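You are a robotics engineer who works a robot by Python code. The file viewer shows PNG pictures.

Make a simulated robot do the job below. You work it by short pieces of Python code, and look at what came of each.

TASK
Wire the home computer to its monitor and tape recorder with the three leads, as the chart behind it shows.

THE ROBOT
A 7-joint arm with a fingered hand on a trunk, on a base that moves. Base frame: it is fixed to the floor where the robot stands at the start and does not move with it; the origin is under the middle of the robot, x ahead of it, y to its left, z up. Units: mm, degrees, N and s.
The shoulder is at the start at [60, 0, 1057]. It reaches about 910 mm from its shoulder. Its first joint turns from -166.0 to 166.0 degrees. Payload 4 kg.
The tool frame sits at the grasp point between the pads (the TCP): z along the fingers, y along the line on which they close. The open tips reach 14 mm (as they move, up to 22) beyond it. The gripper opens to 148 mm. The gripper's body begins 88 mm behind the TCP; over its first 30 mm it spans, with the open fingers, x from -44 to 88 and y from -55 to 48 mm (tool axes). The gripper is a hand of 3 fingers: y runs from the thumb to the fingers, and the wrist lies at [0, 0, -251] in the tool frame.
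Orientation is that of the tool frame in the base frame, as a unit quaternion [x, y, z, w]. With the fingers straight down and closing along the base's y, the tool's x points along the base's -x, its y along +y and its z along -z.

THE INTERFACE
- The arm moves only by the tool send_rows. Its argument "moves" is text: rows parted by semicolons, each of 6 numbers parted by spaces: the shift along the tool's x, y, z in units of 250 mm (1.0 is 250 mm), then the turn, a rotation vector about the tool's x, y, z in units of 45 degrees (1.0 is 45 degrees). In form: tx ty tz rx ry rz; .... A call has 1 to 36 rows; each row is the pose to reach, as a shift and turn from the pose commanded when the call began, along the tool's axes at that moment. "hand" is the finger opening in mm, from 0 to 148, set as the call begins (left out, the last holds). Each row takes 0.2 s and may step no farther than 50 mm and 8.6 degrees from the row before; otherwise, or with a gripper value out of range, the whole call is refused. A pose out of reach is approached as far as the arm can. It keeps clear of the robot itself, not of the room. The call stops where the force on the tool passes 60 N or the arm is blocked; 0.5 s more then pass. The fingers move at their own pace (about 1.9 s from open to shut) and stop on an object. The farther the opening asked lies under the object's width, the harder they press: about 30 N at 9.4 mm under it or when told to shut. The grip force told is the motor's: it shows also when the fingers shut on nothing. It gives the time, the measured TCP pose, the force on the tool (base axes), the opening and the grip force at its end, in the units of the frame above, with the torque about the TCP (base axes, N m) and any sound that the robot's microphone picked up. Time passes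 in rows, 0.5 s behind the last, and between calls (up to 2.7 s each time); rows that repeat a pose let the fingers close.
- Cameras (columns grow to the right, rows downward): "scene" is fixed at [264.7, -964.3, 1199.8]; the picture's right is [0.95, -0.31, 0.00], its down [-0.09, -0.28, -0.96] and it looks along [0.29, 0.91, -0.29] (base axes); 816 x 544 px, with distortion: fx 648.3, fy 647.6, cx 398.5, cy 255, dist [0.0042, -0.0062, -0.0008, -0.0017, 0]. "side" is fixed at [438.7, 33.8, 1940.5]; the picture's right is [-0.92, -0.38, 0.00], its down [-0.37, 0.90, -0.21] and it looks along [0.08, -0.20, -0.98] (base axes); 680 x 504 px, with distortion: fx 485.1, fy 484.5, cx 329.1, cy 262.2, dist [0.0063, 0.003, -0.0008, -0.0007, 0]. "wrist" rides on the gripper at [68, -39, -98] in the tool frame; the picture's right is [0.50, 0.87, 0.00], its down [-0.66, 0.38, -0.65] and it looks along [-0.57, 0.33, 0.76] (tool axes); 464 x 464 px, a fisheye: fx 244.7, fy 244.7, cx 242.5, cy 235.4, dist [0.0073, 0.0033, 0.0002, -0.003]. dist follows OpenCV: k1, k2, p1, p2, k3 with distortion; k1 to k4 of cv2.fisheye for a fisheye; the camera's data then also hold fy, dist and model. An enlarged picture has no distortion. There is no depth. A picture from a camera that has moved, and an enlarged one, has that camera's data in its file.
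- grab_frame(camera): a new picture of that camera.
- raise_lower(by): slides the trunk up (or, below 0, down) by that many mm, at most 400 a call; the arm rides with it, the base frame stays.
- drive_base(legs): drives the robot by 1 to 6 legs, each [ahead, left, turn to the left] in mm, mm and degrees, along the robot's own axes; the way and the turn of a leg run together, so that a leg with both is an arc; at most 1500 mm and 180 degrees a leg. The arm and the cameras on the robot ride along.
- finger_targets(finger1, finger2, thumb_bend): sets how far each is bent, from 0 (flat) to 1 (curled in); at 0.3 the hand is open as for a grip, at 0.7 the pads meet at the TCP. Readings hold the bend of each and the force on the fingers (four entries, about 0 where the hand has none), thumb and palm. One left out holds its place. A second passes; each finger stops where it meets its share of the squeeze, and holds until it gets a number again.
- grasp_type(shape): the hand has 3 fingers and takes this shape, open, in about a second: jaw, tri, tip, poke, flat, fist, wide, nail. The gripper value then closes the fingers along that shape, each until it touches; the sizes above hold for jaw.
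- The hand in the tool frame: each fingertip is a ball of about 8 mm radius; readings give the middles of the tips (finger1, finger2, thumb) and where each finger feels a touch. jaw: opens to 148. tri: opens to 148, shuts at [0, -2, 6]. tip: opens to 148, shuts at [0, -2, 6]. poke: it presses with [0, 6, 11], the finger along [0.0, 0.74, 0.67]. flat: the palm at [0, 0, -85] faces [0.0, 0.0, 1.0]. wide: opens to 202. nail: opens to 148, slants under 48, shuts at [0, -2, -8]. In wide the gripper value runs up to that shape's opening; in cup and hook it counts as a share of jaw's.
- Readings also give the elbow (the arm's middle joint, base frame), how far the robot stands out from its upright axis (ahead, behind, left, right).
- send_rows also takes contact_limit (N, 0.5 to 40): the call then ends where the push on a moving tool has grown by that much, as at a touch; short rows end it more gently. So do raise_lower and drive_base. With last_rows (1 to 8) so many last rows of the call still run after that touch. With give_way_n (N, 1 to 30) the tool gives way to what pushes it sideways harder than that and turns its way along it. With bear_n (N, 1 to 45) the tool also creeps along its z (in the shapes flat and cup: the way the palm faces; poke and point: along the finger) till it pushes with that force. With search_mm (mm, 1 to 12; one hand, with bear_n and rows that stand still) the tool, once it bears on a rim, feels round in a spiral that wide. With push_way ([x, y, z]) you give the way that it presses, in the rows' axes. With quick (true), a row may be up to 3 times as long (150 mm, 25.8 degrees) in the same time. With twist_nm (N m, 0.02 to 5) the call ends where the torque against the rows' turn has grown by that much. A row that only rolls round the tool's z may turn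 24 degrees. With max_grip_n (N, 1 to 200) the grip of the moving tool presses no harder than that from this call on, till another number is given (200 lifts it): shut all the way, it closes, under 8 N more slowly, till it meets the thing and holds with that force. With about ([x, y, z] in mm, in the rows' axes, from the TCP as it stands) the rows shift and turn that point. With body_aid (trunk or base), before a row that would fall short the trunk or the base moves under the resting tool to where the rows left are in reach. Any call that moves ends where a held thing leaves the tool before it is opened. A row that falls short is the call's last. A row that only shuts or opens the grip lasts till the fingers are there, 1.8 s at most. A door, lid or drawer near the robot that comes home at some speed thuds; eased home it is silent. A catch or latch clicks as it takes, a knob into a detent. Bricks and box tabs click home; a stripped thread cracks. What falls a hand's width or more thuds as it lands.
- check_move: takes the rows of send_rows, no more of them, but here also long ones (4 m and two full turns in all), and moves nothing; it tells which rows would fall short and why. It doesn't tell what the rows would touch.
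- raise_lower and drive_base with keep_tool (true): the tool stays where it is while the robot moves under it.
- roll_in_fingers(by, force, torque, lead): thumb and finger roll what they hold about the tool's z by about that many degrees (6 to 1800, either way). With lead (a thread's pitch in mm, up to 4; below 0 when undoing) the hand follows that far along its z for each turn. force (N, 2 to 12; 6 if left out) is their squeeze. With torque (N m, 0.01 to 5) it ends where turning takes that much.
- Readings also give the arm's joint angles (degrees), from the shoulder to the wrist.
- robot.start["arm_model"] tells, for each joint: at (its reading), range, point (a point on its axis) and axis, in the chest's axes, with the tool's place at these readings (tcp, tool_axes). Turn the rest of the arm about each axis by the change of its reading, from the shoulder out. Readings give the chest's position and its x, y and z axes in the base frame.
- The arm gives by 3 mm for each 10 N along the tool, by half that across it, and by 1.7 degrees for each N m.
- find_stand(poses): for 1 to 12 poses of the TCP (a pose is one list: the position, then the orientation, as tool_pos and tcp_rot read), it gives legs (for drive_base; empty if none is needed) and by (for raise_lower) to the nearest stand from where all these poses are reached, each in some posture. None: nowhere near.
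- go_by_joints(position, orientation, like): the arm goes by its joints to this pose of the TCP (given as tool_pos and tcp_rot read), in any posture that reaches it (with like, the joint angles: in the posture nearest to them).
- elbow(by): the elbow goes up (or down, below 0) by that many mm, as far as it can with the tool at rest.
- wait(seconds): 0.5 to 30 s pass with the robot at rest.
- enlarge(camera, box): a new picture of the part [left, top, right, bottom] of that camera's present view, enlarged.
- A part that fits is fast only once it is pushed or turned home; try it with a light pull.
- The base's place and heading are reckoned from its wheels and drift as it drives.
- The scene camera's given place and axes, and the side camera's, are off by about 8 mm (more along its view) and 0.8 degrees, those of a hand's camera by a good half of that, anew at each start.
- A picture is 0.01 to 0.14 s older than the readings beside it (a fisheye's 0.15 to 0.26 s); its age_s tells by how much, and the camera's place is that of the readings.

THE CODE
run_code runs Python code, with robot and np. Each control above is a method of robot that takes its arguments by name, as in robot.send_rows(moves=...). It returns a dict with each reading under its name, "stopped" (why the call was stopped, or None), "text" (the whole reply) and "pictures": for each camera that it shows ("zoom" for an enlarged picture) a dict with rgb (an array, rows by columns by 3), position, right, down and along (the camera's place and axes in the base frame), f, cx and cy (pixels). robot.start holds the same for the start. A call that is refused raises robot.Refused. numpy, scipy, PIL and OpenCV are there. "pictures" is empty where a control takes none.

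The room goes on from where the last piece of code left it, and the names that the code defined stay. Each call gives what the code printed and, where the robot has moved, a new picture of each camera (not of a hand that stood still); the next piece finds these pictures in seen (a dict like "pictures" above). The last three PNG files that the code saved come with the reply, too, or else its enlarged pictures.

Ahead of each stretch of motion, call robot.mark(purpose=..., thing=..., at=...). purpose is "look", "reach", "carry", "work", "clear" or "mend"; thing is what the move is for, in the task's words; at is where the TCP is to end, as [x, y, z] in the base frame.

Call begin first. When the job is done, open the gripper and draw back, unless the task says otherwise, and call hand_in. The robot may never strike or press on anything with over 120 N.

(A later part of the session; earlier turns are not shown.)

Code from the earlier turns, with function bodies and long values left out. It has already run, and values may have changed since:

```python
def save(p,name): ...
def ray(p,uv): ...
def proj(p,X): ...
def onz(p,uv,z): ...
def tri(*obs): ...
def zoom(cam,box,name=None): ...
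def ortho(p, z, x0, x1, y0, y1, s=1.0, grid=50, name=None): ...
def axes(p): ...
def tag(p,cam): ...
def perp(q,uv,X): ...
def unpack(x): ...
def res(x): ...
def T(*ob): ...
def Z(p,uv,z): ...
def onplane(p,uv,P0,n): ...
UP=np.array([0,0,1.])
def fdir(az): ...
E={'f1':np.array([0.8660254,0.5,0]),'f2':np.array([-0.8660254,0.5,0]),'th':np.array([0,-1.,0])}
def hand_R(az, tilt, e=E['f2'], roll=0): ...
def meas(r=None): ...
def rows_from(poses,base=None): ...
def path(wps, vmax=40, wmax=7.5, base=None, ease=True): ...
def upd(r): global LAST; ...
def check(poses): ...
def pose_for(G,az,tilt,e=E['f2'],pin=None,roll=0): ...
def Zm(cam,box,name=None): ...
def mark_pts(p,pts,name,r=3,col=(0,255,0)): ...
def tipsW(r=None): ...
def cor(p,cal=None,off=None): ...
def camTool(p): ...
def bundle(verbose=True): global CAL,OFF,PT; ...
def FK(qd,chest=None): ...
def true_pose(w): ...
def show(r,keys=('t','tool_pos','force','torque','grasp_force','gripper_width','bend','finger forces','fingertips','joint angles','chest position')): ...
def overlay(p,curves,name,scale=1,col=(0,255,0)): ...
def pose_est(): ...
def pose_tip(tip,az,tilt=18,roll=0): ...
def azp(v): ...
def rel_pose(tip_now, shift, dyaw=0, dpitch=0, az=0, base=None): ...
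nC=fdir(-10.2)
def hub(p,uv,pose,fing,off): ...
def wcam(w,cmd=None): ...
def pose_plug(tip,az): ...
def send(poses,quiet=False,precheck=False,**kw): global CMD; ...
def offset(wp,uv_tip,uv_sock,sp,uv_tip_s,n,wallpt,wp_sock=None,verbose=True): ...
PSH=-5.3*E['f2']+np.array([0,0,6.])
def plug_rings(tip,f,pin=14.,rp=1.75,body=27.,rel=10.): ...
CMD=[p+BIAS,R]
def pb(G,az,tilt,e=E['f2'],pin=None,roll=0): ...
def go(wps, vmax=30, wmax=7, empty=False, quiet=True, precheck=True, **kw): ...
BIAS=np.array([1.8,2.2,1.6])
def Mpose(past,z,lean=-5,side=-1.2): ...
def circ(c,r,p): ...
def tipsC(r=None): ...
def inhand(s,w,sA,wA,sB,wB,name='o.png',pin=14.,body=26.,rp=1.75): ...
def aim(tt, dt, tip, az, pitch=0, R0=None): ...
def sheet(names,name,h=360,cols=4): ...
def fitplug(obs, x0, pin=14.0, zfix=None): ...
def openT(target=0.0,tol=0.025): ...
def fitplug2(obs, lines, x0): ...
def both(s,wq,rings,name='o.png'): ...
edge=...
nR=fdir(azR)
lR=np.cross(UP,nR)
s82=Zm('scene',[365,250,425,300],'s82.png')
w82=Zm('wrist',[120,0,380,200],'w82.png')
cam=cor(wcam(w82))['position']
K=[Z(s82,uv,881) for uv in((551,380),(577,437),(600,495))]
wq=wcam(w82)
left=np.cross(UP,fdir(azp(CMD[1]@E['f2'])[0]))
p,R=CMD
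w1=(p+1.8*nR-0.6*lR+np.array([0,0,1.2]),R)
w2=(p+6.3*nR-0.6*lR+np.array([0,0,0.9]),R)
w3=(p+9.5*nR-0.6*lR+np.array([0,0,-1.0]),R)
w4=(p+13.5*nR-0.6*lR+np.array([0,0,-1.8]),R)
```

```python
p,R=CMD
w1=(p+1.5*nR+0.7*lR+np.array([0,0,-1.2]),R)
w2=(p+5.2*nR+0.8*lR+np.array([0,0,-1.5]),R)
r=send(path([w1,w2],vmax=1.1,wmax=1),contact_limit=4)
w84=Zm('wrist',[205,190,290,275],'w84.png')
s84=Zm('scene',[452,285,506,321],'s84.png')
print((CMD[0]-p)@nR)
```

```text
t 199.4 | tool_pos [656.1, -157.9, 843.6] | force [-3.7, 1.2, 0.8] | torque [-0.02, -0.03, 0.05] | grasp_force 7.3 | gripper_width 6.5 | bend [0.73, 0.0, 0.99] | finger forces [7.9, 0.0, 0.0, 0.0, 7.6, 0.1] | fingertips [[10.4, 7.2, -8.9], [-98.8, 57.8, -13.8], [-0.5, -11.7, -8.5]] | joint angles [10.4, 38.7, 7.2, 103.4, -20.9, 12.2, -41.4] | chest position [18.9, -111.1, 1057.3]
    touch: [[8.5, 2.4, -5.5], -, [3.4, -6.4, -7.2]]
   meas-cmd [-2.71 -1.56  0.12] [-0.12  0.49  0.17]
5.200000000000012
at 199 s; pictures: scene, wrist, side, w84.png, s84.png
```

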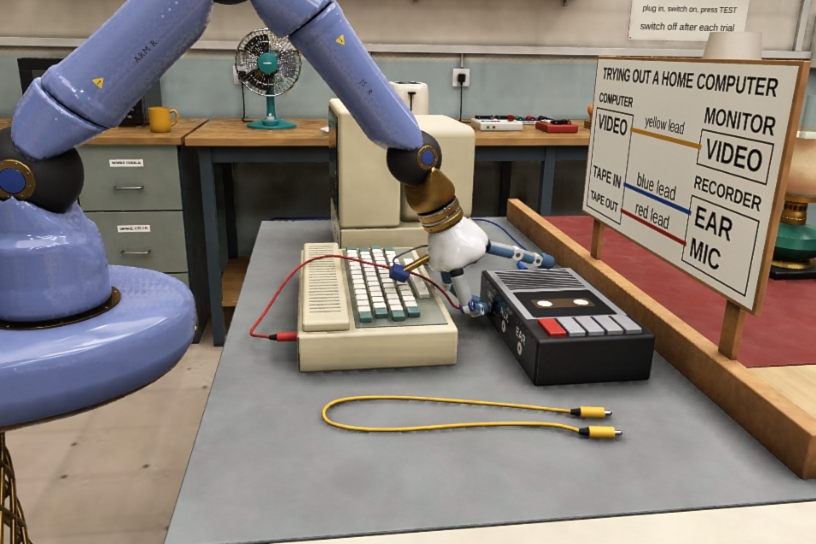

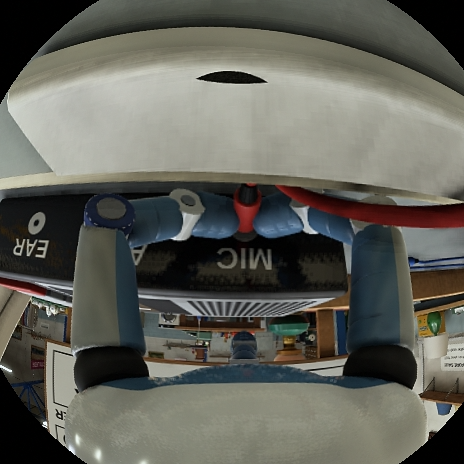

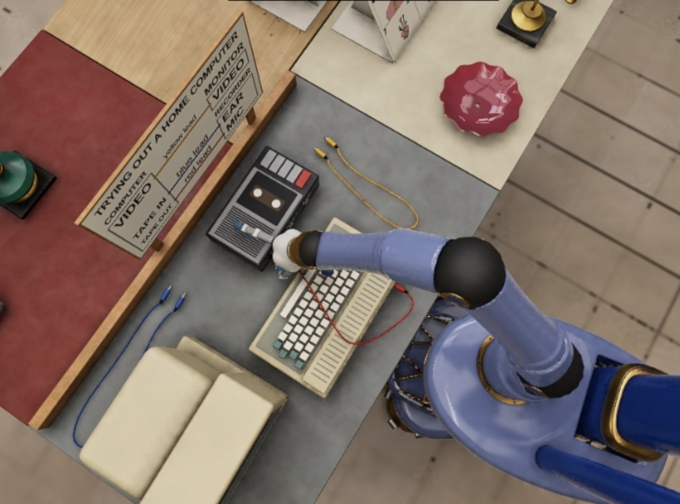

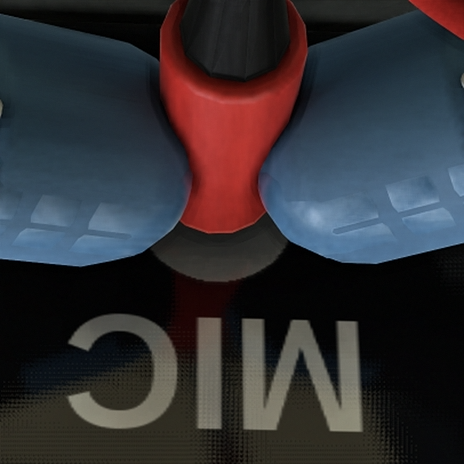

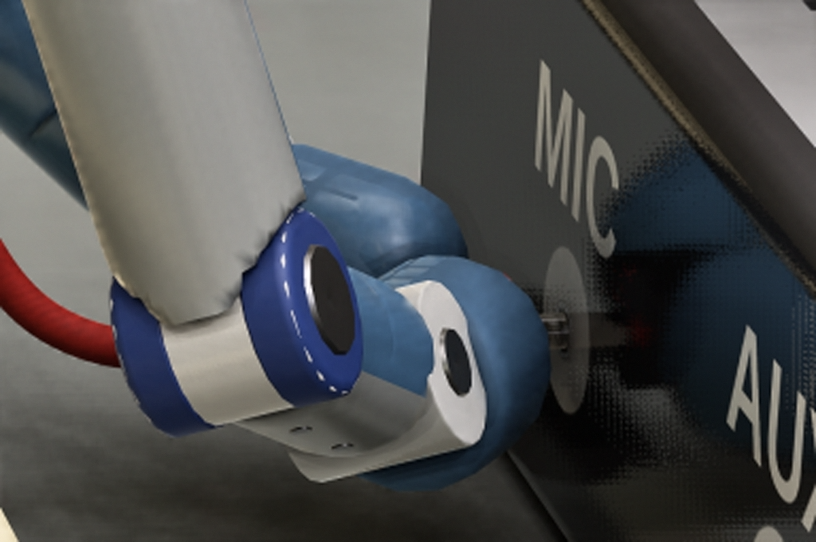

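```python
p,R=CMD
w2=(p+5.0*nR+0.2*lR+np.array([0,0,0.2]),R)
r=send(path([w2],vmax=1.3,wmax=1,ease=False)+[w2],contact_limit=6)
w85=Zm('wrist',[205,190,290,275],'w85.png')
s85=Zm('scene',[452,285,506,321],'s85.png')
print((CMD[0]-p)@nR)
```

```text
t 200.6 | tool_pos [659.6, -158.8, 842.6] | force [-5.8, 2.6, 0.8] | torque [-0.05, -0.04, -0.05] | grasp_force 7.8 | gripper_width 6.6 | bend [0.73, 0.0, 0.99] | finger forces [8.6, 0.0, 0.0, 0.0, 6.8, 0.1] | fingertips [[11.6, 6.2, -9.2], [-98.8, 57.8, -13.8], [-0.5, -11.7, -8.5]] | joint angles [10.6, 39.2, 7.5, 102.4, -20.9, 12.9, -41.6] | chest position [18.8, -111.0, 1057.4]
    touch: [[9.0, 1.9, -6.2], -, [3.9, -6.8, -6.2]]
   meas-cmd [-4.17 -1.85 -1.08] [-0.23  0.52  0.15]
5.0000000000000115
at 201 s; pictures: scene, wrist, side, w85.png, s85.png
```

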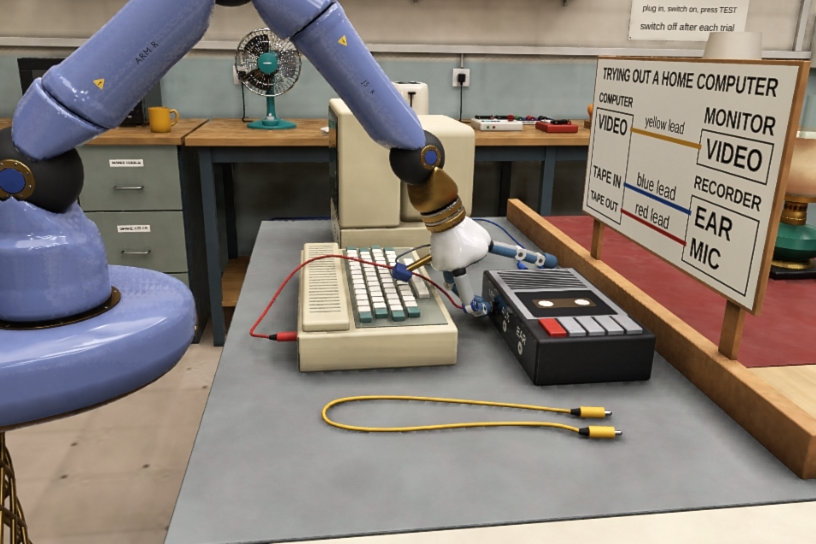

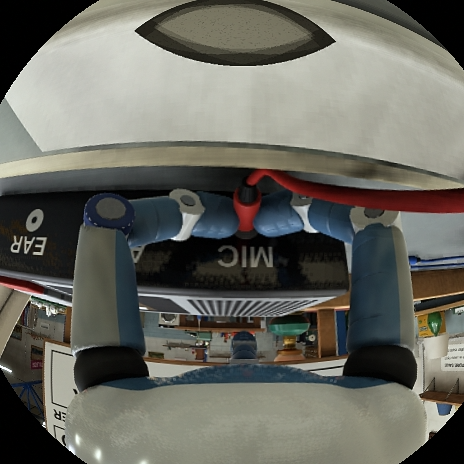

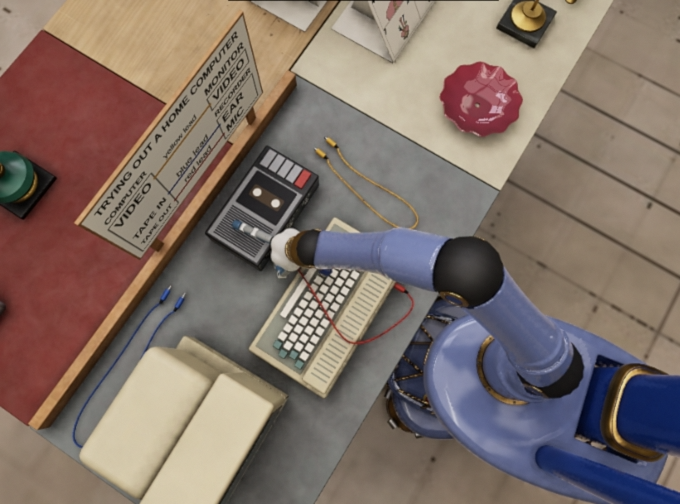

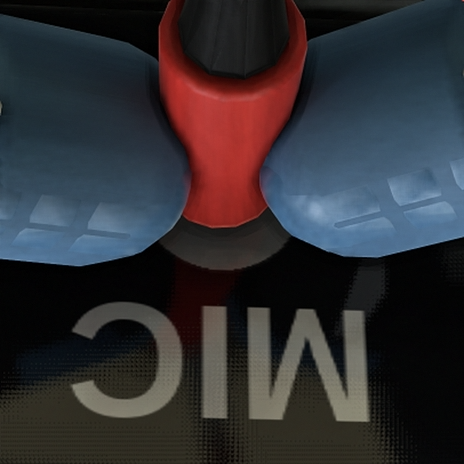

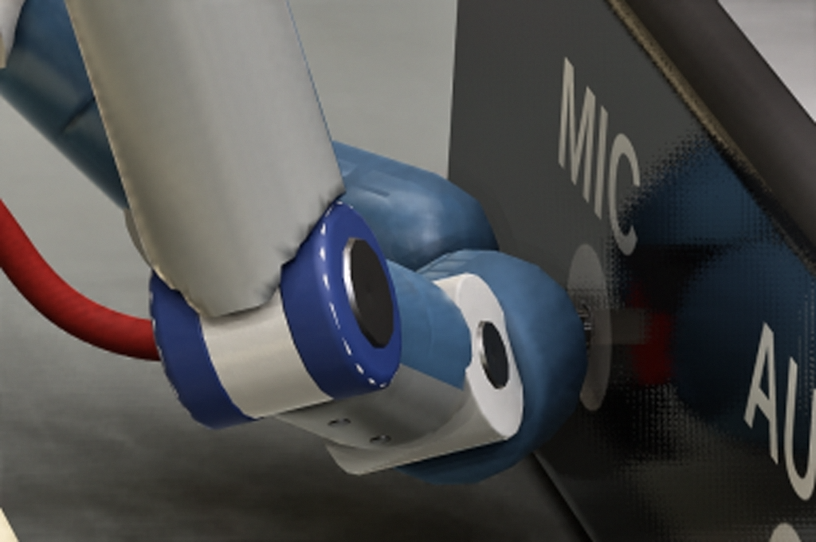

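```python
p,R=CMD
r=send(path([(p-2.6*nR+0.3*lR+np.array([0,0,0.4]),R)],vmax=2))
robot.mark(purpose='reach',thing='red lead plug, strain relief',at=[634,-155,849])
r=upd(robot.finger_targets(finger1=0.625,thumb_bend=0.625)); show(r)
if abs(r['bend'][0]-0.625)>0.04 or abs(r['bend'][2]-0.625)>0.04 or r['fingertips'][0][2]<2:
    r=upd(robot.finger_targets(finger1=0.625,thumb_bend=0.625)); show(r)
print(tipsW())
w86=Zm('wrist',[190,160,300,270],'w86.png')
s86=Zm('scene',[440,280,512,328],'s86.png')
```

```text
t 201.2 | tool_pos [659.2, -158.6, 843.0] | force [-1.8, 1.2, 0.4] | torque [-0.03, 0.01, -0.03] | grasp_force 6.8 | gripper_width 6.7 | bend [0.72, 0.0, 0.99] | finger forces [7.7, 0.1, 0.1, 0.1, 6.6, 0.1] | fingertips [[11.1, 7.1, -8.7], [-98.8, 57.8, -13.8], [-0.5, -11.7, -8.5]] | joint angles [10.4, 38.9, 7.3, 102.8, -20.9, 12.5, -41.4] | chest position [19.3, -111.2, 1057.3]
    touch: [[8.7, 2.6, -4.6], -, [2.8, -6.9, -5.4]]
   meas-cmd [-2.06 -2.37 -1.08] [-0.29  0.29  0.1 ]
t 202.5 | tool_pos [659.3, -158.5, 842.8] | force [-0.7, 0.7, 0.4] | torque [-0.01, 0.0, -0.01] | grasp_force 0.0 | gripper_width 25.0 | bend [0.7, 0.0, 0.58] | finger forces [0.4, 0.0, 0.0, 0.1, 0.0, 0.0] | fingertips [[13.7, 8.7, -4.4], [-97.1, 56.5, -14.2], [0.6, -28.5, 3.4]] | joint angles [10.5, 39.0, 7.4, 102.7, -20.9, 12.6, -41.5] | chest position [19.3, -111.2, 1057.3]
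    mean force: [-0.47, 0.5, 0.0]
    touch: [[11.3, 2.1, -5.2], -, -]
t 203.8 | tool_pos [659.4, -158.6, 842.8] | force [0.6, -0.3, 1.2] | torque [0.0, -0.01, -0.03] | grasp_force 0.1 | gripper_width 19.7 | bend [0.67, 0.0, 0.63] | finger forces [0.0, 0.1, 0.1, 0.0, 0.0, 0.0] | fingertips [[14.6, 8.1, 0.8], [-97.1, 56.5, -14.2], [-0.5, -23.0, 6.0]] | joint angles [10.5, 39.0, 7.4, 102.7, -20.9, 12.6, -41.5] | chest position [19.4, -111.2, 1057.3]
    mean force: [0.45, 0.04, 0.06]
[[ 653.3  -143.73  838.2 ]
 [ 753.19 -165.97  905.82]
 [ 650.52 -178.12  832.53]]
at 204 s; pictures: scene, wrist, side, w86.png, s86.png
```

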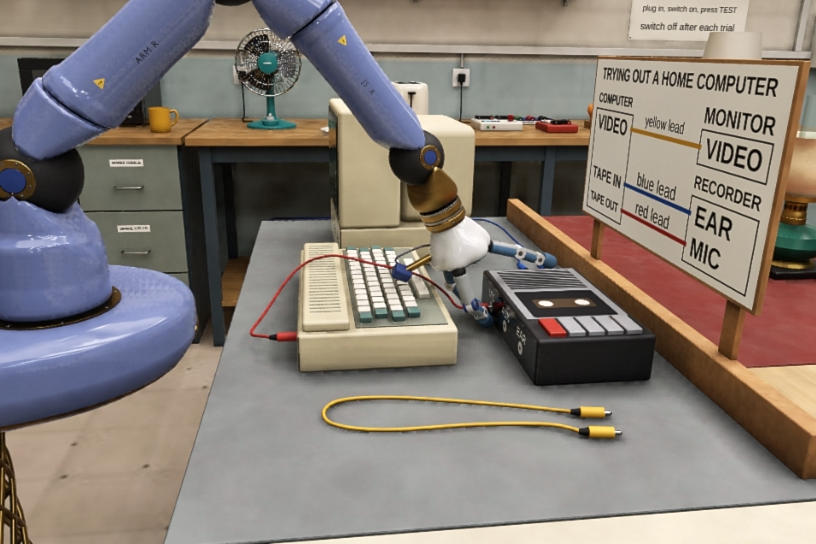

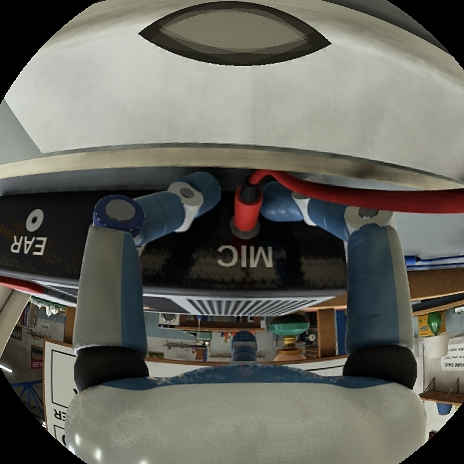

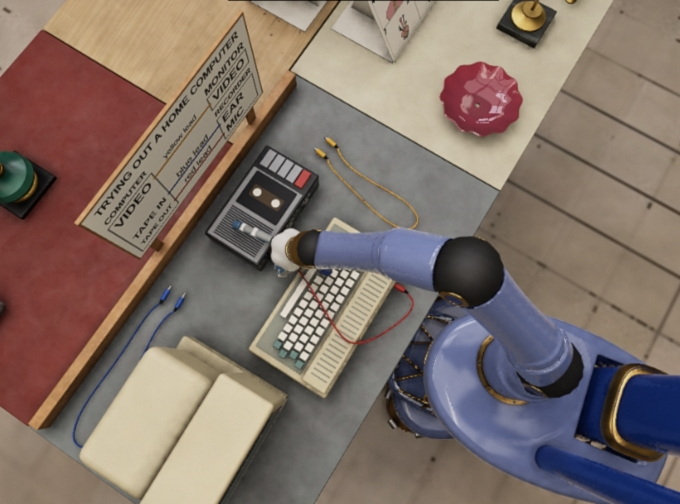

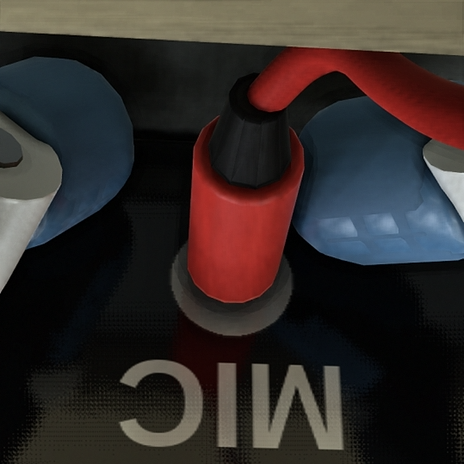

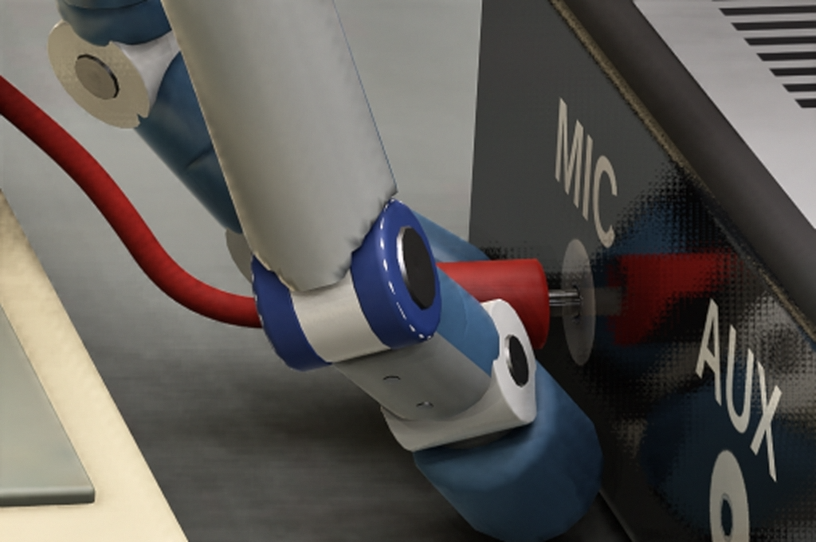

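```python
wq=wcam(w86)
Ms,e=T((s86,(578,302)),(wq,(231,283))); print('socket',Ms,e)
B,d,e=fitplug2([(s86,(537,303),14),(wq,(234,261),14),(wq,(248,157),40),(wq,(259,100),50)],[(s86,(575,297.5),1),(s86,(255,311),0.5)],[675,-160,840,-10,0])
print(B,azp(d),e); print('face gap',(Ms-(B-14*d))@nR)
both(s86,wq,plug_rings(B,d,body=26)+[np.array([Ms-nR*50,Ms])])
Gp=B-d*45; print(Gp)
for tl in(18.5,):
    P,Rr=pose_for(Gp+[0,0,1.2],-10,tl,pin=PSH); print(P,'T',P+Rr@np.array([-97.1,56.5,-14.2]))
    for nm,ax in(('th',E['th']),('f1',E['f1'])):
        side=np.cross([0,0,1.],ax); side*=np.sign(side@(-E['f2']))
        K=P+Rr@(ax*55+side*7.5+np.array([0,0,-38.8])); print('   ',nm,'clear %.1f'%((K-edge)@nC),'z %.0f'%K[2])
```

```text
socket [ 667.  -159.   841.2] [0.8 0.8]
[ 675.4  -160.08  840.65] (np.float64(-8.21), np.float64(-1.36)) [ 0.3  0.1  0.5 -0.2 -0.1 -0.4 -0.1  0.1 -0.2 -0.  -0.2 -0.   0.1 -0.4]
face gap 5.530697500680345
[ 630.87 -153.66  841.72]
[ 633.95 -154.2   850.29] T [ 734.49 -171.54  899.4 ]
    th clear 3.4 z 876
    f1 clear 3.1 z 876
at 204 s; pictures: o.png
```

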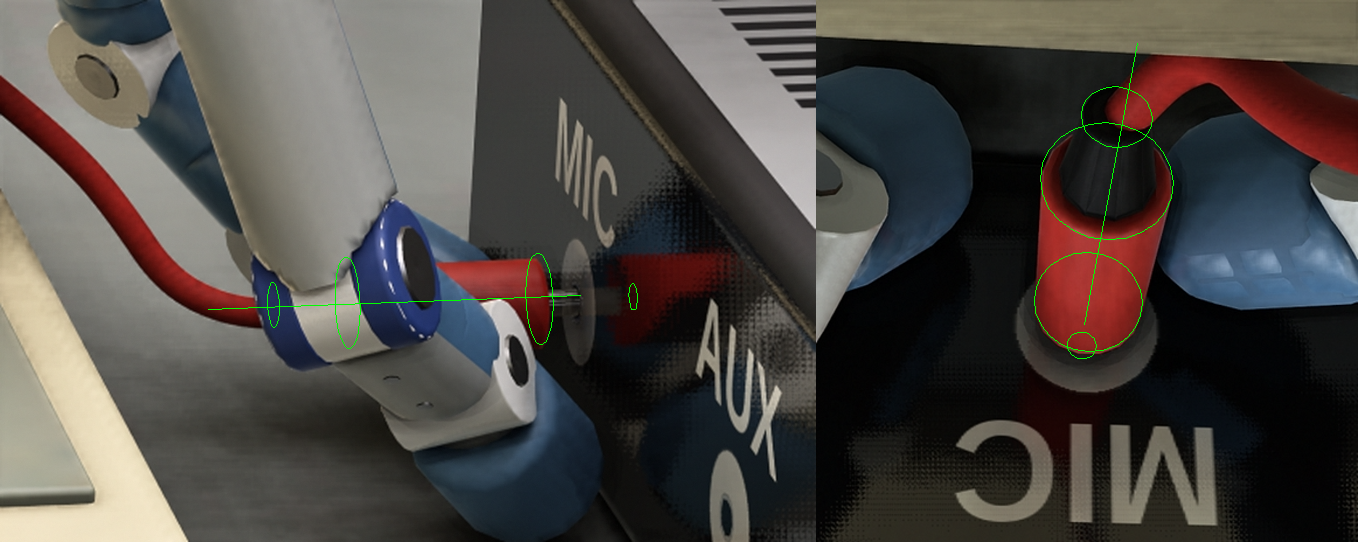

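```python
azR=-10.1; nR=fdir(azR); lR=np.cross(UP,nR)
G=Gp+np.array([0.3,0,1.2])
g0=CMD[0]-BIAS+CMD[1]@PSH; print(g0,azp(CMD[1]@E['f2']))
wps=[pb((g0+G)/2+[1,0,2],-8,21.5,pin=PSH),pb(G,-10,18.5,pin=PSH)]
r=send(path(wps,vmax=4,wmax=1.6),precheck=True,contact_limit=3.5,max_grip_n=24)
print(tipsW())
w87=Zm('wrist',[190,140,300,250],'w87.png')
s87=Zm('scene',[440,280,512,328],'s87.png')
```

```text
[ 657.46 -158.25  834.73] (np.float64(-5.01), np.float64(26.99))
t 206.2 | tool_pos [634.3, -154.2, 851.8] | force [-0.4, -0.3, -1.0] | torque [-0.04, -0.01, 0.02] | grasp_force 0.0 | gripper_width 24.3 | bend [0.62, 0.0, 0.63] | finger forces [0.0, 0.0, 0.0, 0.1, 0.0, 0.1] | fingertips [[19.3, 12.2, 6.2], [-97.1, 56.5, -14.2], [-0.5, -23.0, 6.0]] | joint angles [10.3, 37.4, 8.7, 100.6, -17.7, 24.8, -39.6] | chest position [19.3, -111.2, 1057.3]
   meas-cmd [-1.75 -2.2  -0.09] [-0.3   0.02  0.4 ]
[[ 629.68 -132.97  842.44]
 [ 734.98 -170.58  900.97]
 [ 622.46 -172.7   842.7 ]]
at 206 s; pictures: scene, wrist, side, w87.png, s87.png
```

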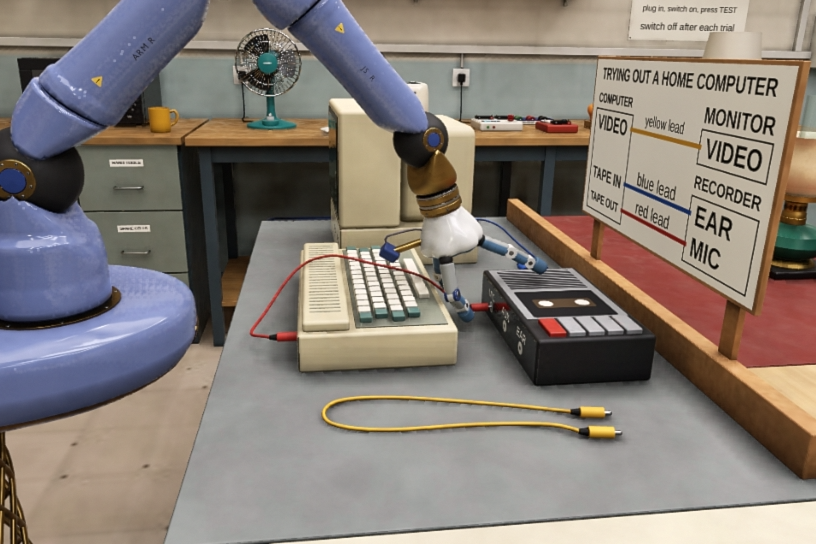

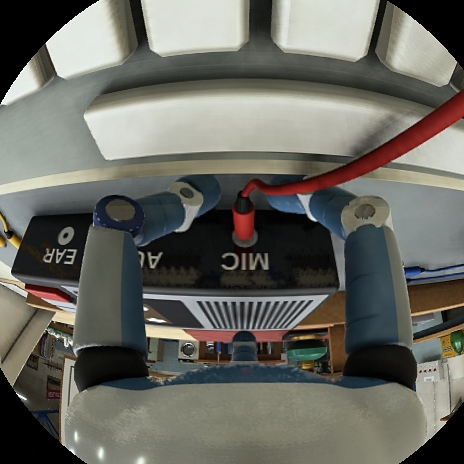

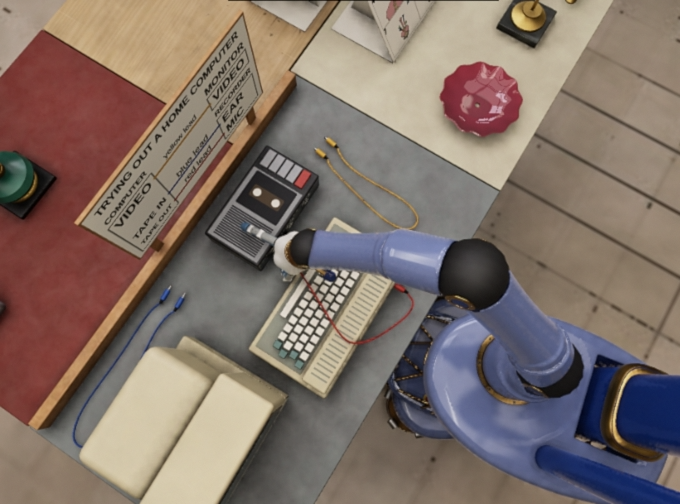

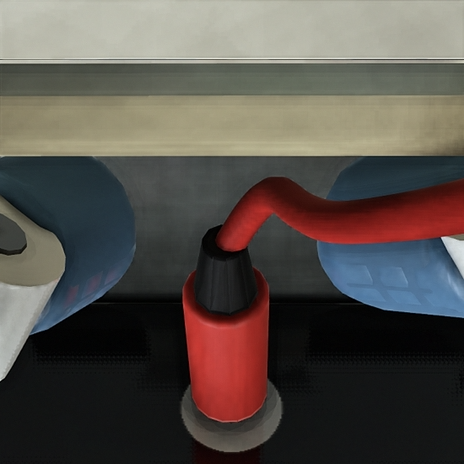

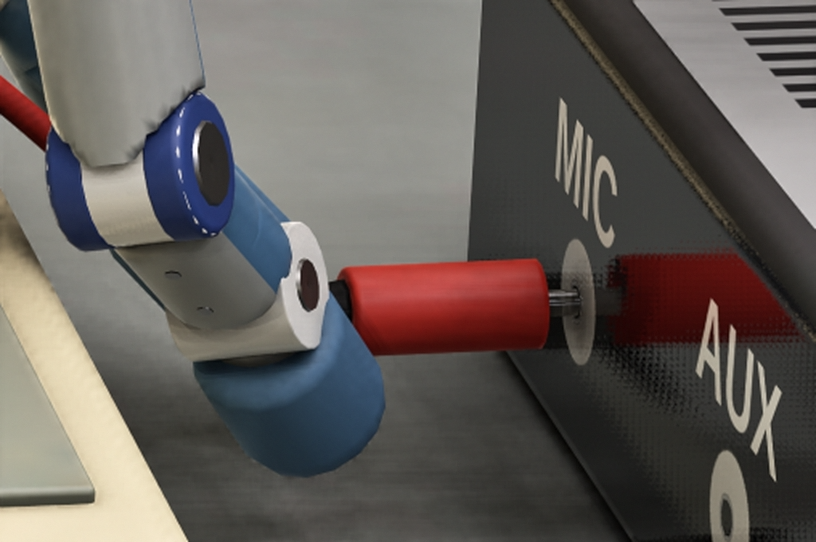

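```python
wq=wcam(w87)
Ms,e=T((s87,(578,302)),(wq,(231.5,407))); print('socket',Ms,e)
B,d,e=fitplug2([(s87,(537,303),14),(s87,(352,311),40),(wq,(228.5,388),14),(wq,(226,291),40),(wq,(224,241),50)],[],[675,-160,840,-10,0])
print(B,azp(d),e); print('face gap',(Ms-(B-14*d))@nR)
g0=CMD[0]-BIAS+CMD[1]@PSH
v=g0-B; print('pinch behind face',-(v@d)-14,'off',v-d*(v@d))
tp=tipsC()
both(s87,wq,plug_rings(B,d,body=26)+[np.array([g0])])
```

```text
socket [ 666.5 -159.3  840.3] [0.2 0.2]
[ 675.06 -160.79  840.2 ] (np.float64(-8.55), np.float64(-0.19)) [ 0.2 -0.2 -0.4 -0.7  0.2 -0.4  0.3  0.2  0.4  0.  -0.   0.1  0.2 -0.   0.2]
face gap 5.303860473534149
pinch behind face 30.47152513563949 off [0.09 0.52 2.57]
at 206 s; pictures: o.png
```

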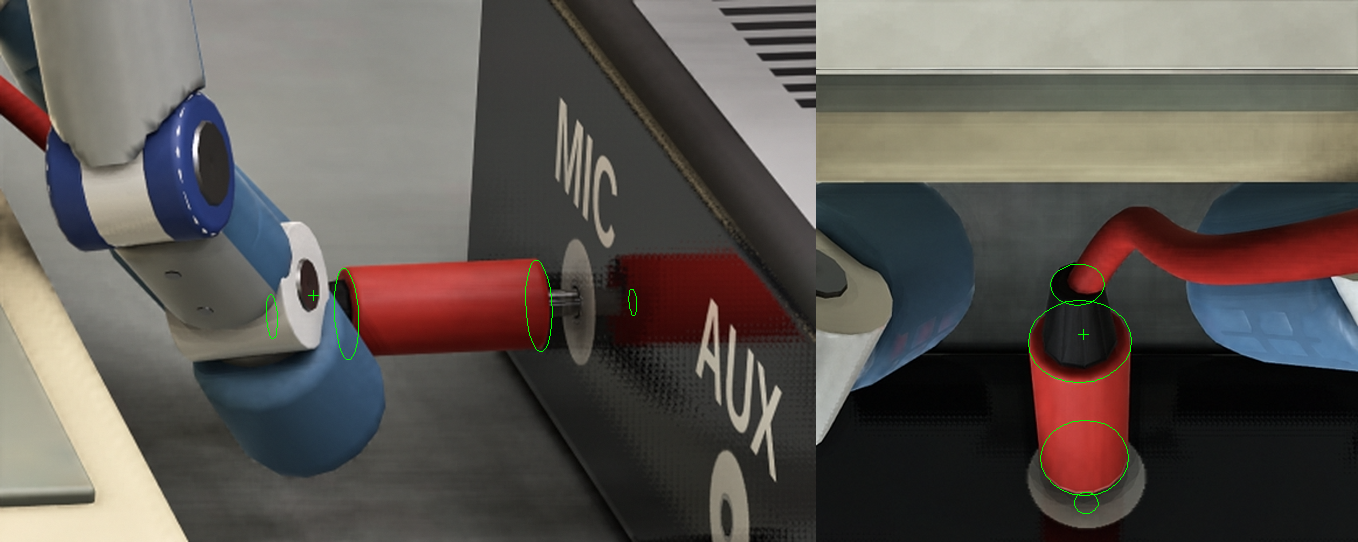

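```python
robot.mark(purpose='work',thing='red lead plug into recorder MIC',at=list(np.round(CMD[0]-BIAS+9*nR,1)))
r=upd(robot.finger_targets(finger1=0.705,thumb_bend=0.71)); show(r)
r=upd(robot.finger_targets(finger2=0.3)); show(r)
print(tipsW())
w88=Zm('wrist',[190,140,300,250],'w88.png')
s88=Zm('scene',[430,240,565,330],'s88.png')
```

```text
t 207.5 | tool_pos [631.8, -155.0, 849.4] | force [-5.0, -1.9, 0.1] | torque [0.0, 0.03, 0.01] | grasp_force 9.0 | gripper_width 3.4 | bend [0.66, 0.0, 0.71] | finger forces [7.7, 0.0, 0.0, 0.0, 10.9, 0.1] | fingertips [[9.5, 9.5, 9.1], [-97.1, 56.5, -14.2], [1.3, -4.5, 4.6]] | joint angles [10.0, 37.5, 8.5, 100.6, -17.6, 25.0, -39.1] | chest position [19.0, -111.4, 1057.3]
    mean force: [-2.24, -0.14, 0.05]
    touch: [[5.6, 6.1, 6.6], -, [-0.3, 0.3, 5.7]]
t 208.6 | tool_pos [632.7, -154.7, 853.2] | force [-3.7, -0.8, 3.2] | torque [-0.08, -0.36, 0.11] | grasp_force 12.9 | gripper_width 3.2 | bend [0.66, 0.16, 0.7] | finger forces [8.3, 5.4, 0.0, 0.0, 12.5, 0.0] | fingertips [[11.4, 8.3, 8.6], [-85.7, 50.0, -2.5], [0.4, -6.5, 4.7]] | joint angles [9.9, 37.1, 8.3, 101.2, -17.9, 24.1, -39.0] | chest position [18.8, -111.2, 1057.4]
    mean force: [-1.82, 0.03, 1.94]
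    touch: [[7.8, 5.3, 8.1], [-83.9, 48.5, 3.4], [1.0, -0.9, 5.5]]
[[ 632.3  -141.62  843.13]
 [ 724.47 -169.81  887.85]
 [ 629.93 -159.77  847.62]]
at 209 s; pictures: scene, wrist, side, w88.png, s88.png
```

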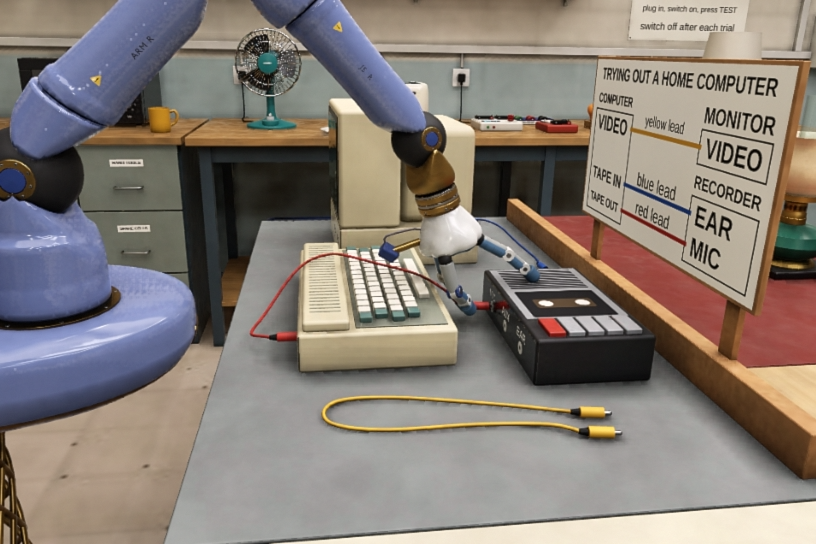

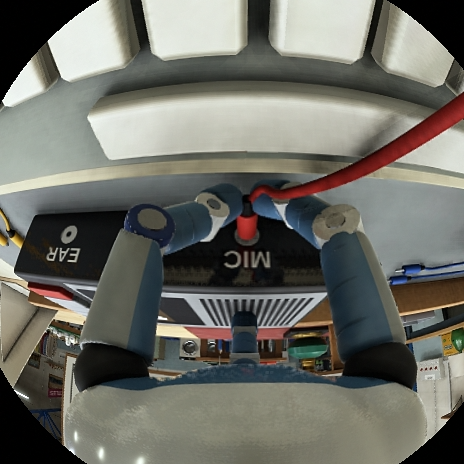

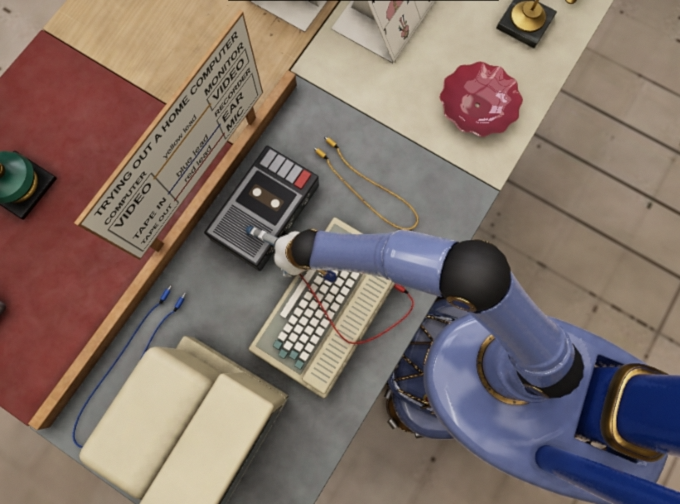

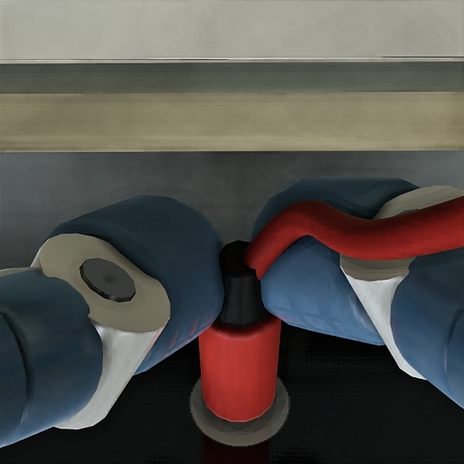

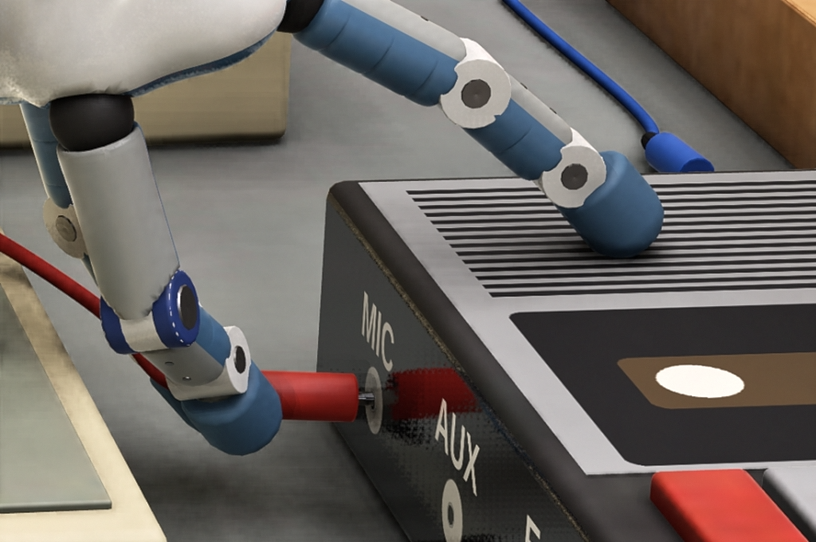

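```python
g0=CMD[0]-BIAS+CMD[1]@PSH
wps=[pb(g0+1.2*nR+[0,0,-1.6],-10,21,pin=PSH),pb(g0+8*nR+[0,0,-1.8],-10,26.5,pin=PSH)]
pa=path(wps,vmax=0.9,wmax=0.75,ease=False); print(len(pa))
r=send(pa+[pa[-1]],contact_limit=12)
print(tipsW())
w89=Zm('wrist',[190,160,300,270],'w89.png')
s89=Zm('scene',[440,280,512,328],'s89.png')
```

```text
12
t 211.7 | tool_pos [640.1, -153.7, 850.7] | force [-5.6, 3.2, 1.3] | torque [0.0, -0.15, 0.04] | grasp_force 8.6 | gripper_width 3.5 | bend [0.66, 0.24, 0.7] | finger forces [8.0, 3.3, 0.1, 0.0, 6.3, 0.0] | fingertips [[11.4, 5.8, 9.3], [-76.8, 42.3, 3.1], [-0.1, -8.2, 5.5]] | joint angles [4.4, 35.6, 1.6, 107.1, -20.9, 11.6, -33.8] | chest position [18.8, -111.0, 1057.3]
    touch: [[5.9, 5.1, 7.9], [-75.4, 41.6, 8.6], [0.2, -3.1, 7.1]]
   meas-cmd [-2.78 -0.48  0.25] [-0.21 -0.08  0.33]
[[ 639.86 -142.82  839.22]
 [ 718.45 -168.72  887.21]
 [ 637.79 -160.58  844.01]]
at 212 s; pictures: scene, wrist, side, w89.png, s89.png
```

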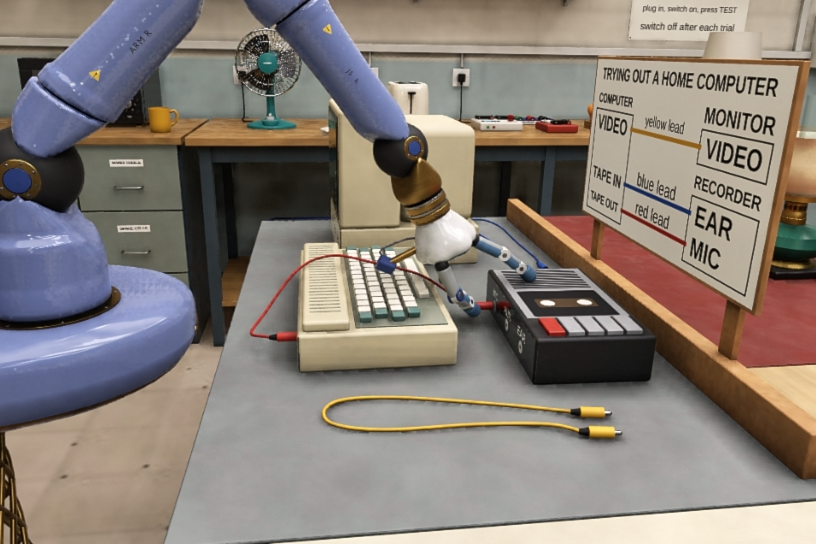

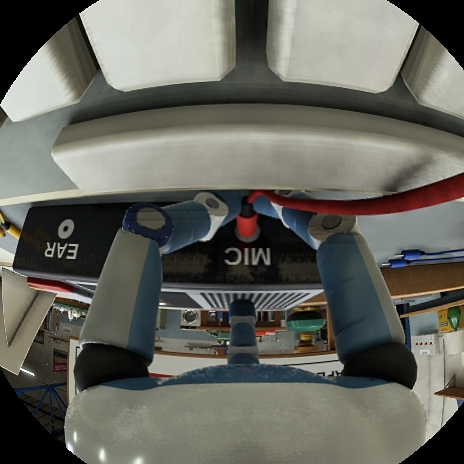

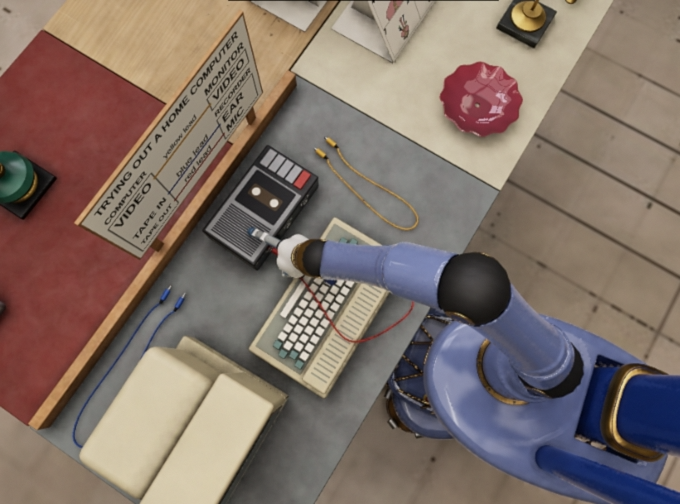

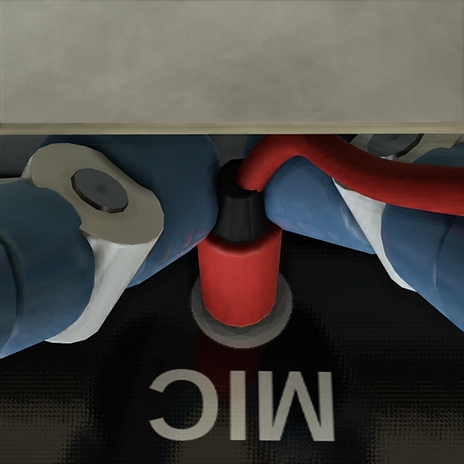

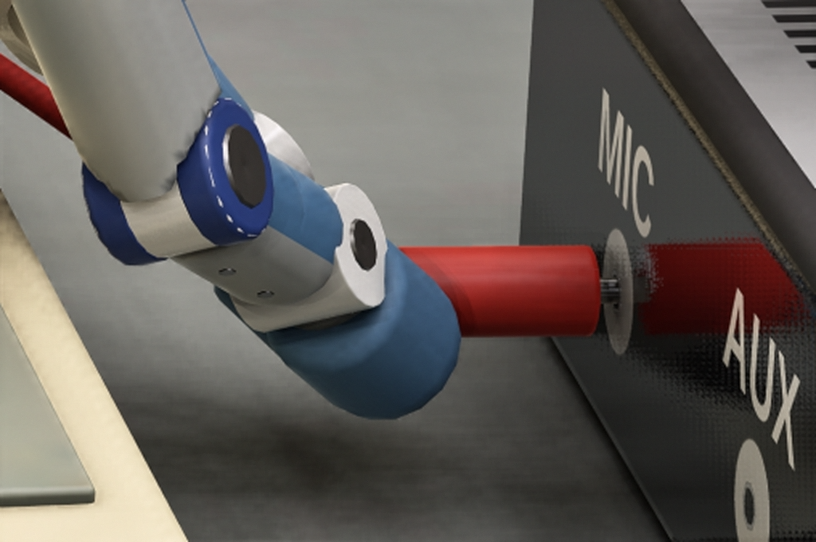

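```python
s90=Zm('scene',[470,285,560,365],'s90.png')
wq=wcam(w89)
Ms,e=T((s89,(618,291)),(wq,(241,305))); print('socket',Ms,e)
B,d,e=fitplug2([(s89,(587,290),14),(wq,(239,290),14),(wq,(240,228),40),(wq,(240,178),50)],[(s89,(465,291),1)],[680,-160,840,-10,0])
print(B,azp(d),e); print('face gap',(Ms-(B-14*d))@nR)
both(s89,wq,plug_rings(B,d,body=26))
```

```text
socket [ 672.4 -158.9  841.2] [0.1 0.1]
[ 681.76 -160.66  840.64] (np.float64(-9.31), np.float64(-2.63)) [-0.3 -0.  -0.4  0.3  0.1  0.7 -0.4  0.1 -0.8  0.4 -0.   0.6  0.1]
face gap 4.458695930898277
at 212 s; pictures: s90.png, o.png
```

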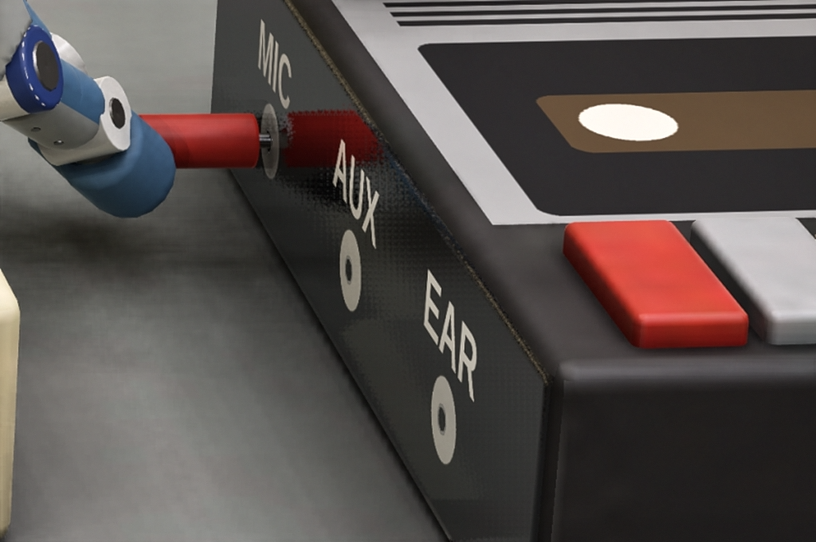

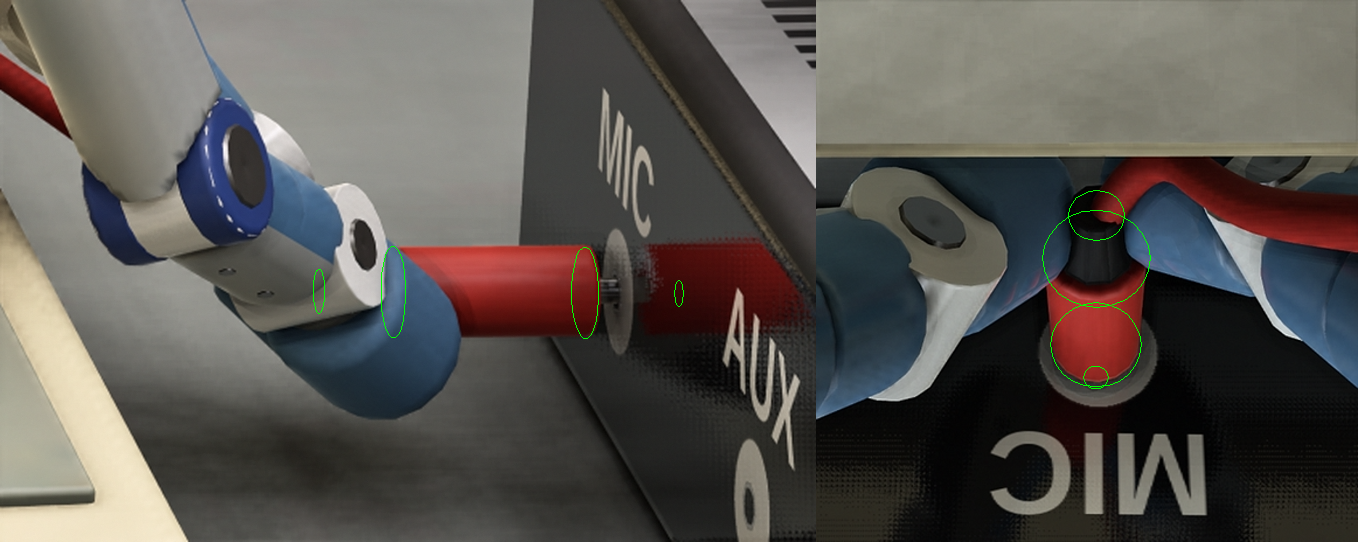

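View s90.png

```text
The path s90.png is not an absolute path, it should start with `/`. Maybe you meant /s90.png?
```

```python
S=[Z(s90,a,841.2) for a in((269,141),(349,270),(443,420))]; print(S); azR=azp(S[0]-S[2])[0]-90; print(azR)
nR=fdir(azR); lR=np.cross(UP,nR)
g0=CMD[0]-BIAS+CMD[1]@PSH
r=send(path([pb(g0-0.8*nR+2.2*lR+[0,0,-1.6],-11.5,26,pin=PSH)],vmax=1.5,wmax=1),max_grip_n=45)
r=upd(robot.finger_targets(finger2=0.45)); show(r)
print(tipsW())
w91=Zm('wrist',[190,160,300,270],'w91.png')
s91=Zm('scene',[440,280,512,328],'s91.png')
```

```text
[array([ 672.4, -158.7,  841.2]), array([ 657.9, -226.6,  841.2]), array([ 643.7, -294.8,  841.2])]
-11.909999999999997
t 212.4 | tool_pos [638.2, -154.0, 848.6] | force [-5.2, 0.7, 4.1] | torque [-0.1, -0.27, 0.14] | grasp_force 12.2 | gripper_width 2.3 | bend [0.66, 0.23, 0.71] | finger forces [7.9, 5.3, 0.0, 0.1, 10.3, 0.1] | fingertips [[10.8, 8.3, 9.5], [-78.4, 45.6, 1.1], [0.2, -5.2, 4.8]] | joint angles [2.8, 35.9, 0.1, 107.0, -20.5, 11.9, -32.1] | chest position [18.4, -111.5, 1057.1]
    touch: [[5.3, 6.2, 8.4], [-75.5, 44.5, 6.5], [0.1, 0.1, 5.4]]
   meas-cmd [-4.41 -3.03 -0.23] [-0.27 -0.27  0.08]
t 213.6 | tool_pos [639.3, -153.6, 848.7] | force [-4.0, 2.3, 3.1] | torque [-0.02, -0.14, 0.07] | grasp_force 8.9 | gripper_width 2.3 | bend [0.67, 0.24, 0.7] | finger forces [7.7, 3.6, 0.0, 0.0, 6.9, 0.0] | fingertips [[8.7, 7.2, 10.1], [-78.0, 45.0, 1.4], [0.0, -7.7, 4.7]] | joint angles [2.8, 35.9, 0.2, 106.8, -20.5, 12.1, -32.1] | chest position [18.7, -111.5, 1057.0]
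    mean force: [-3.42, 1.93, 3.7]
    touch: [[4.6, 5.5, 8.0], [-74.9, 43.8, 6.0], [-0.3, -0.8, 4.4]]
[[ 642.32 -143.43  837.88]
 [ 719.03 -169.63  887.4 ]
 [ 636.64 -159.88  842.79]]
at 214 s; pictures: scene, wrist, side, w91.png, s91.png
```

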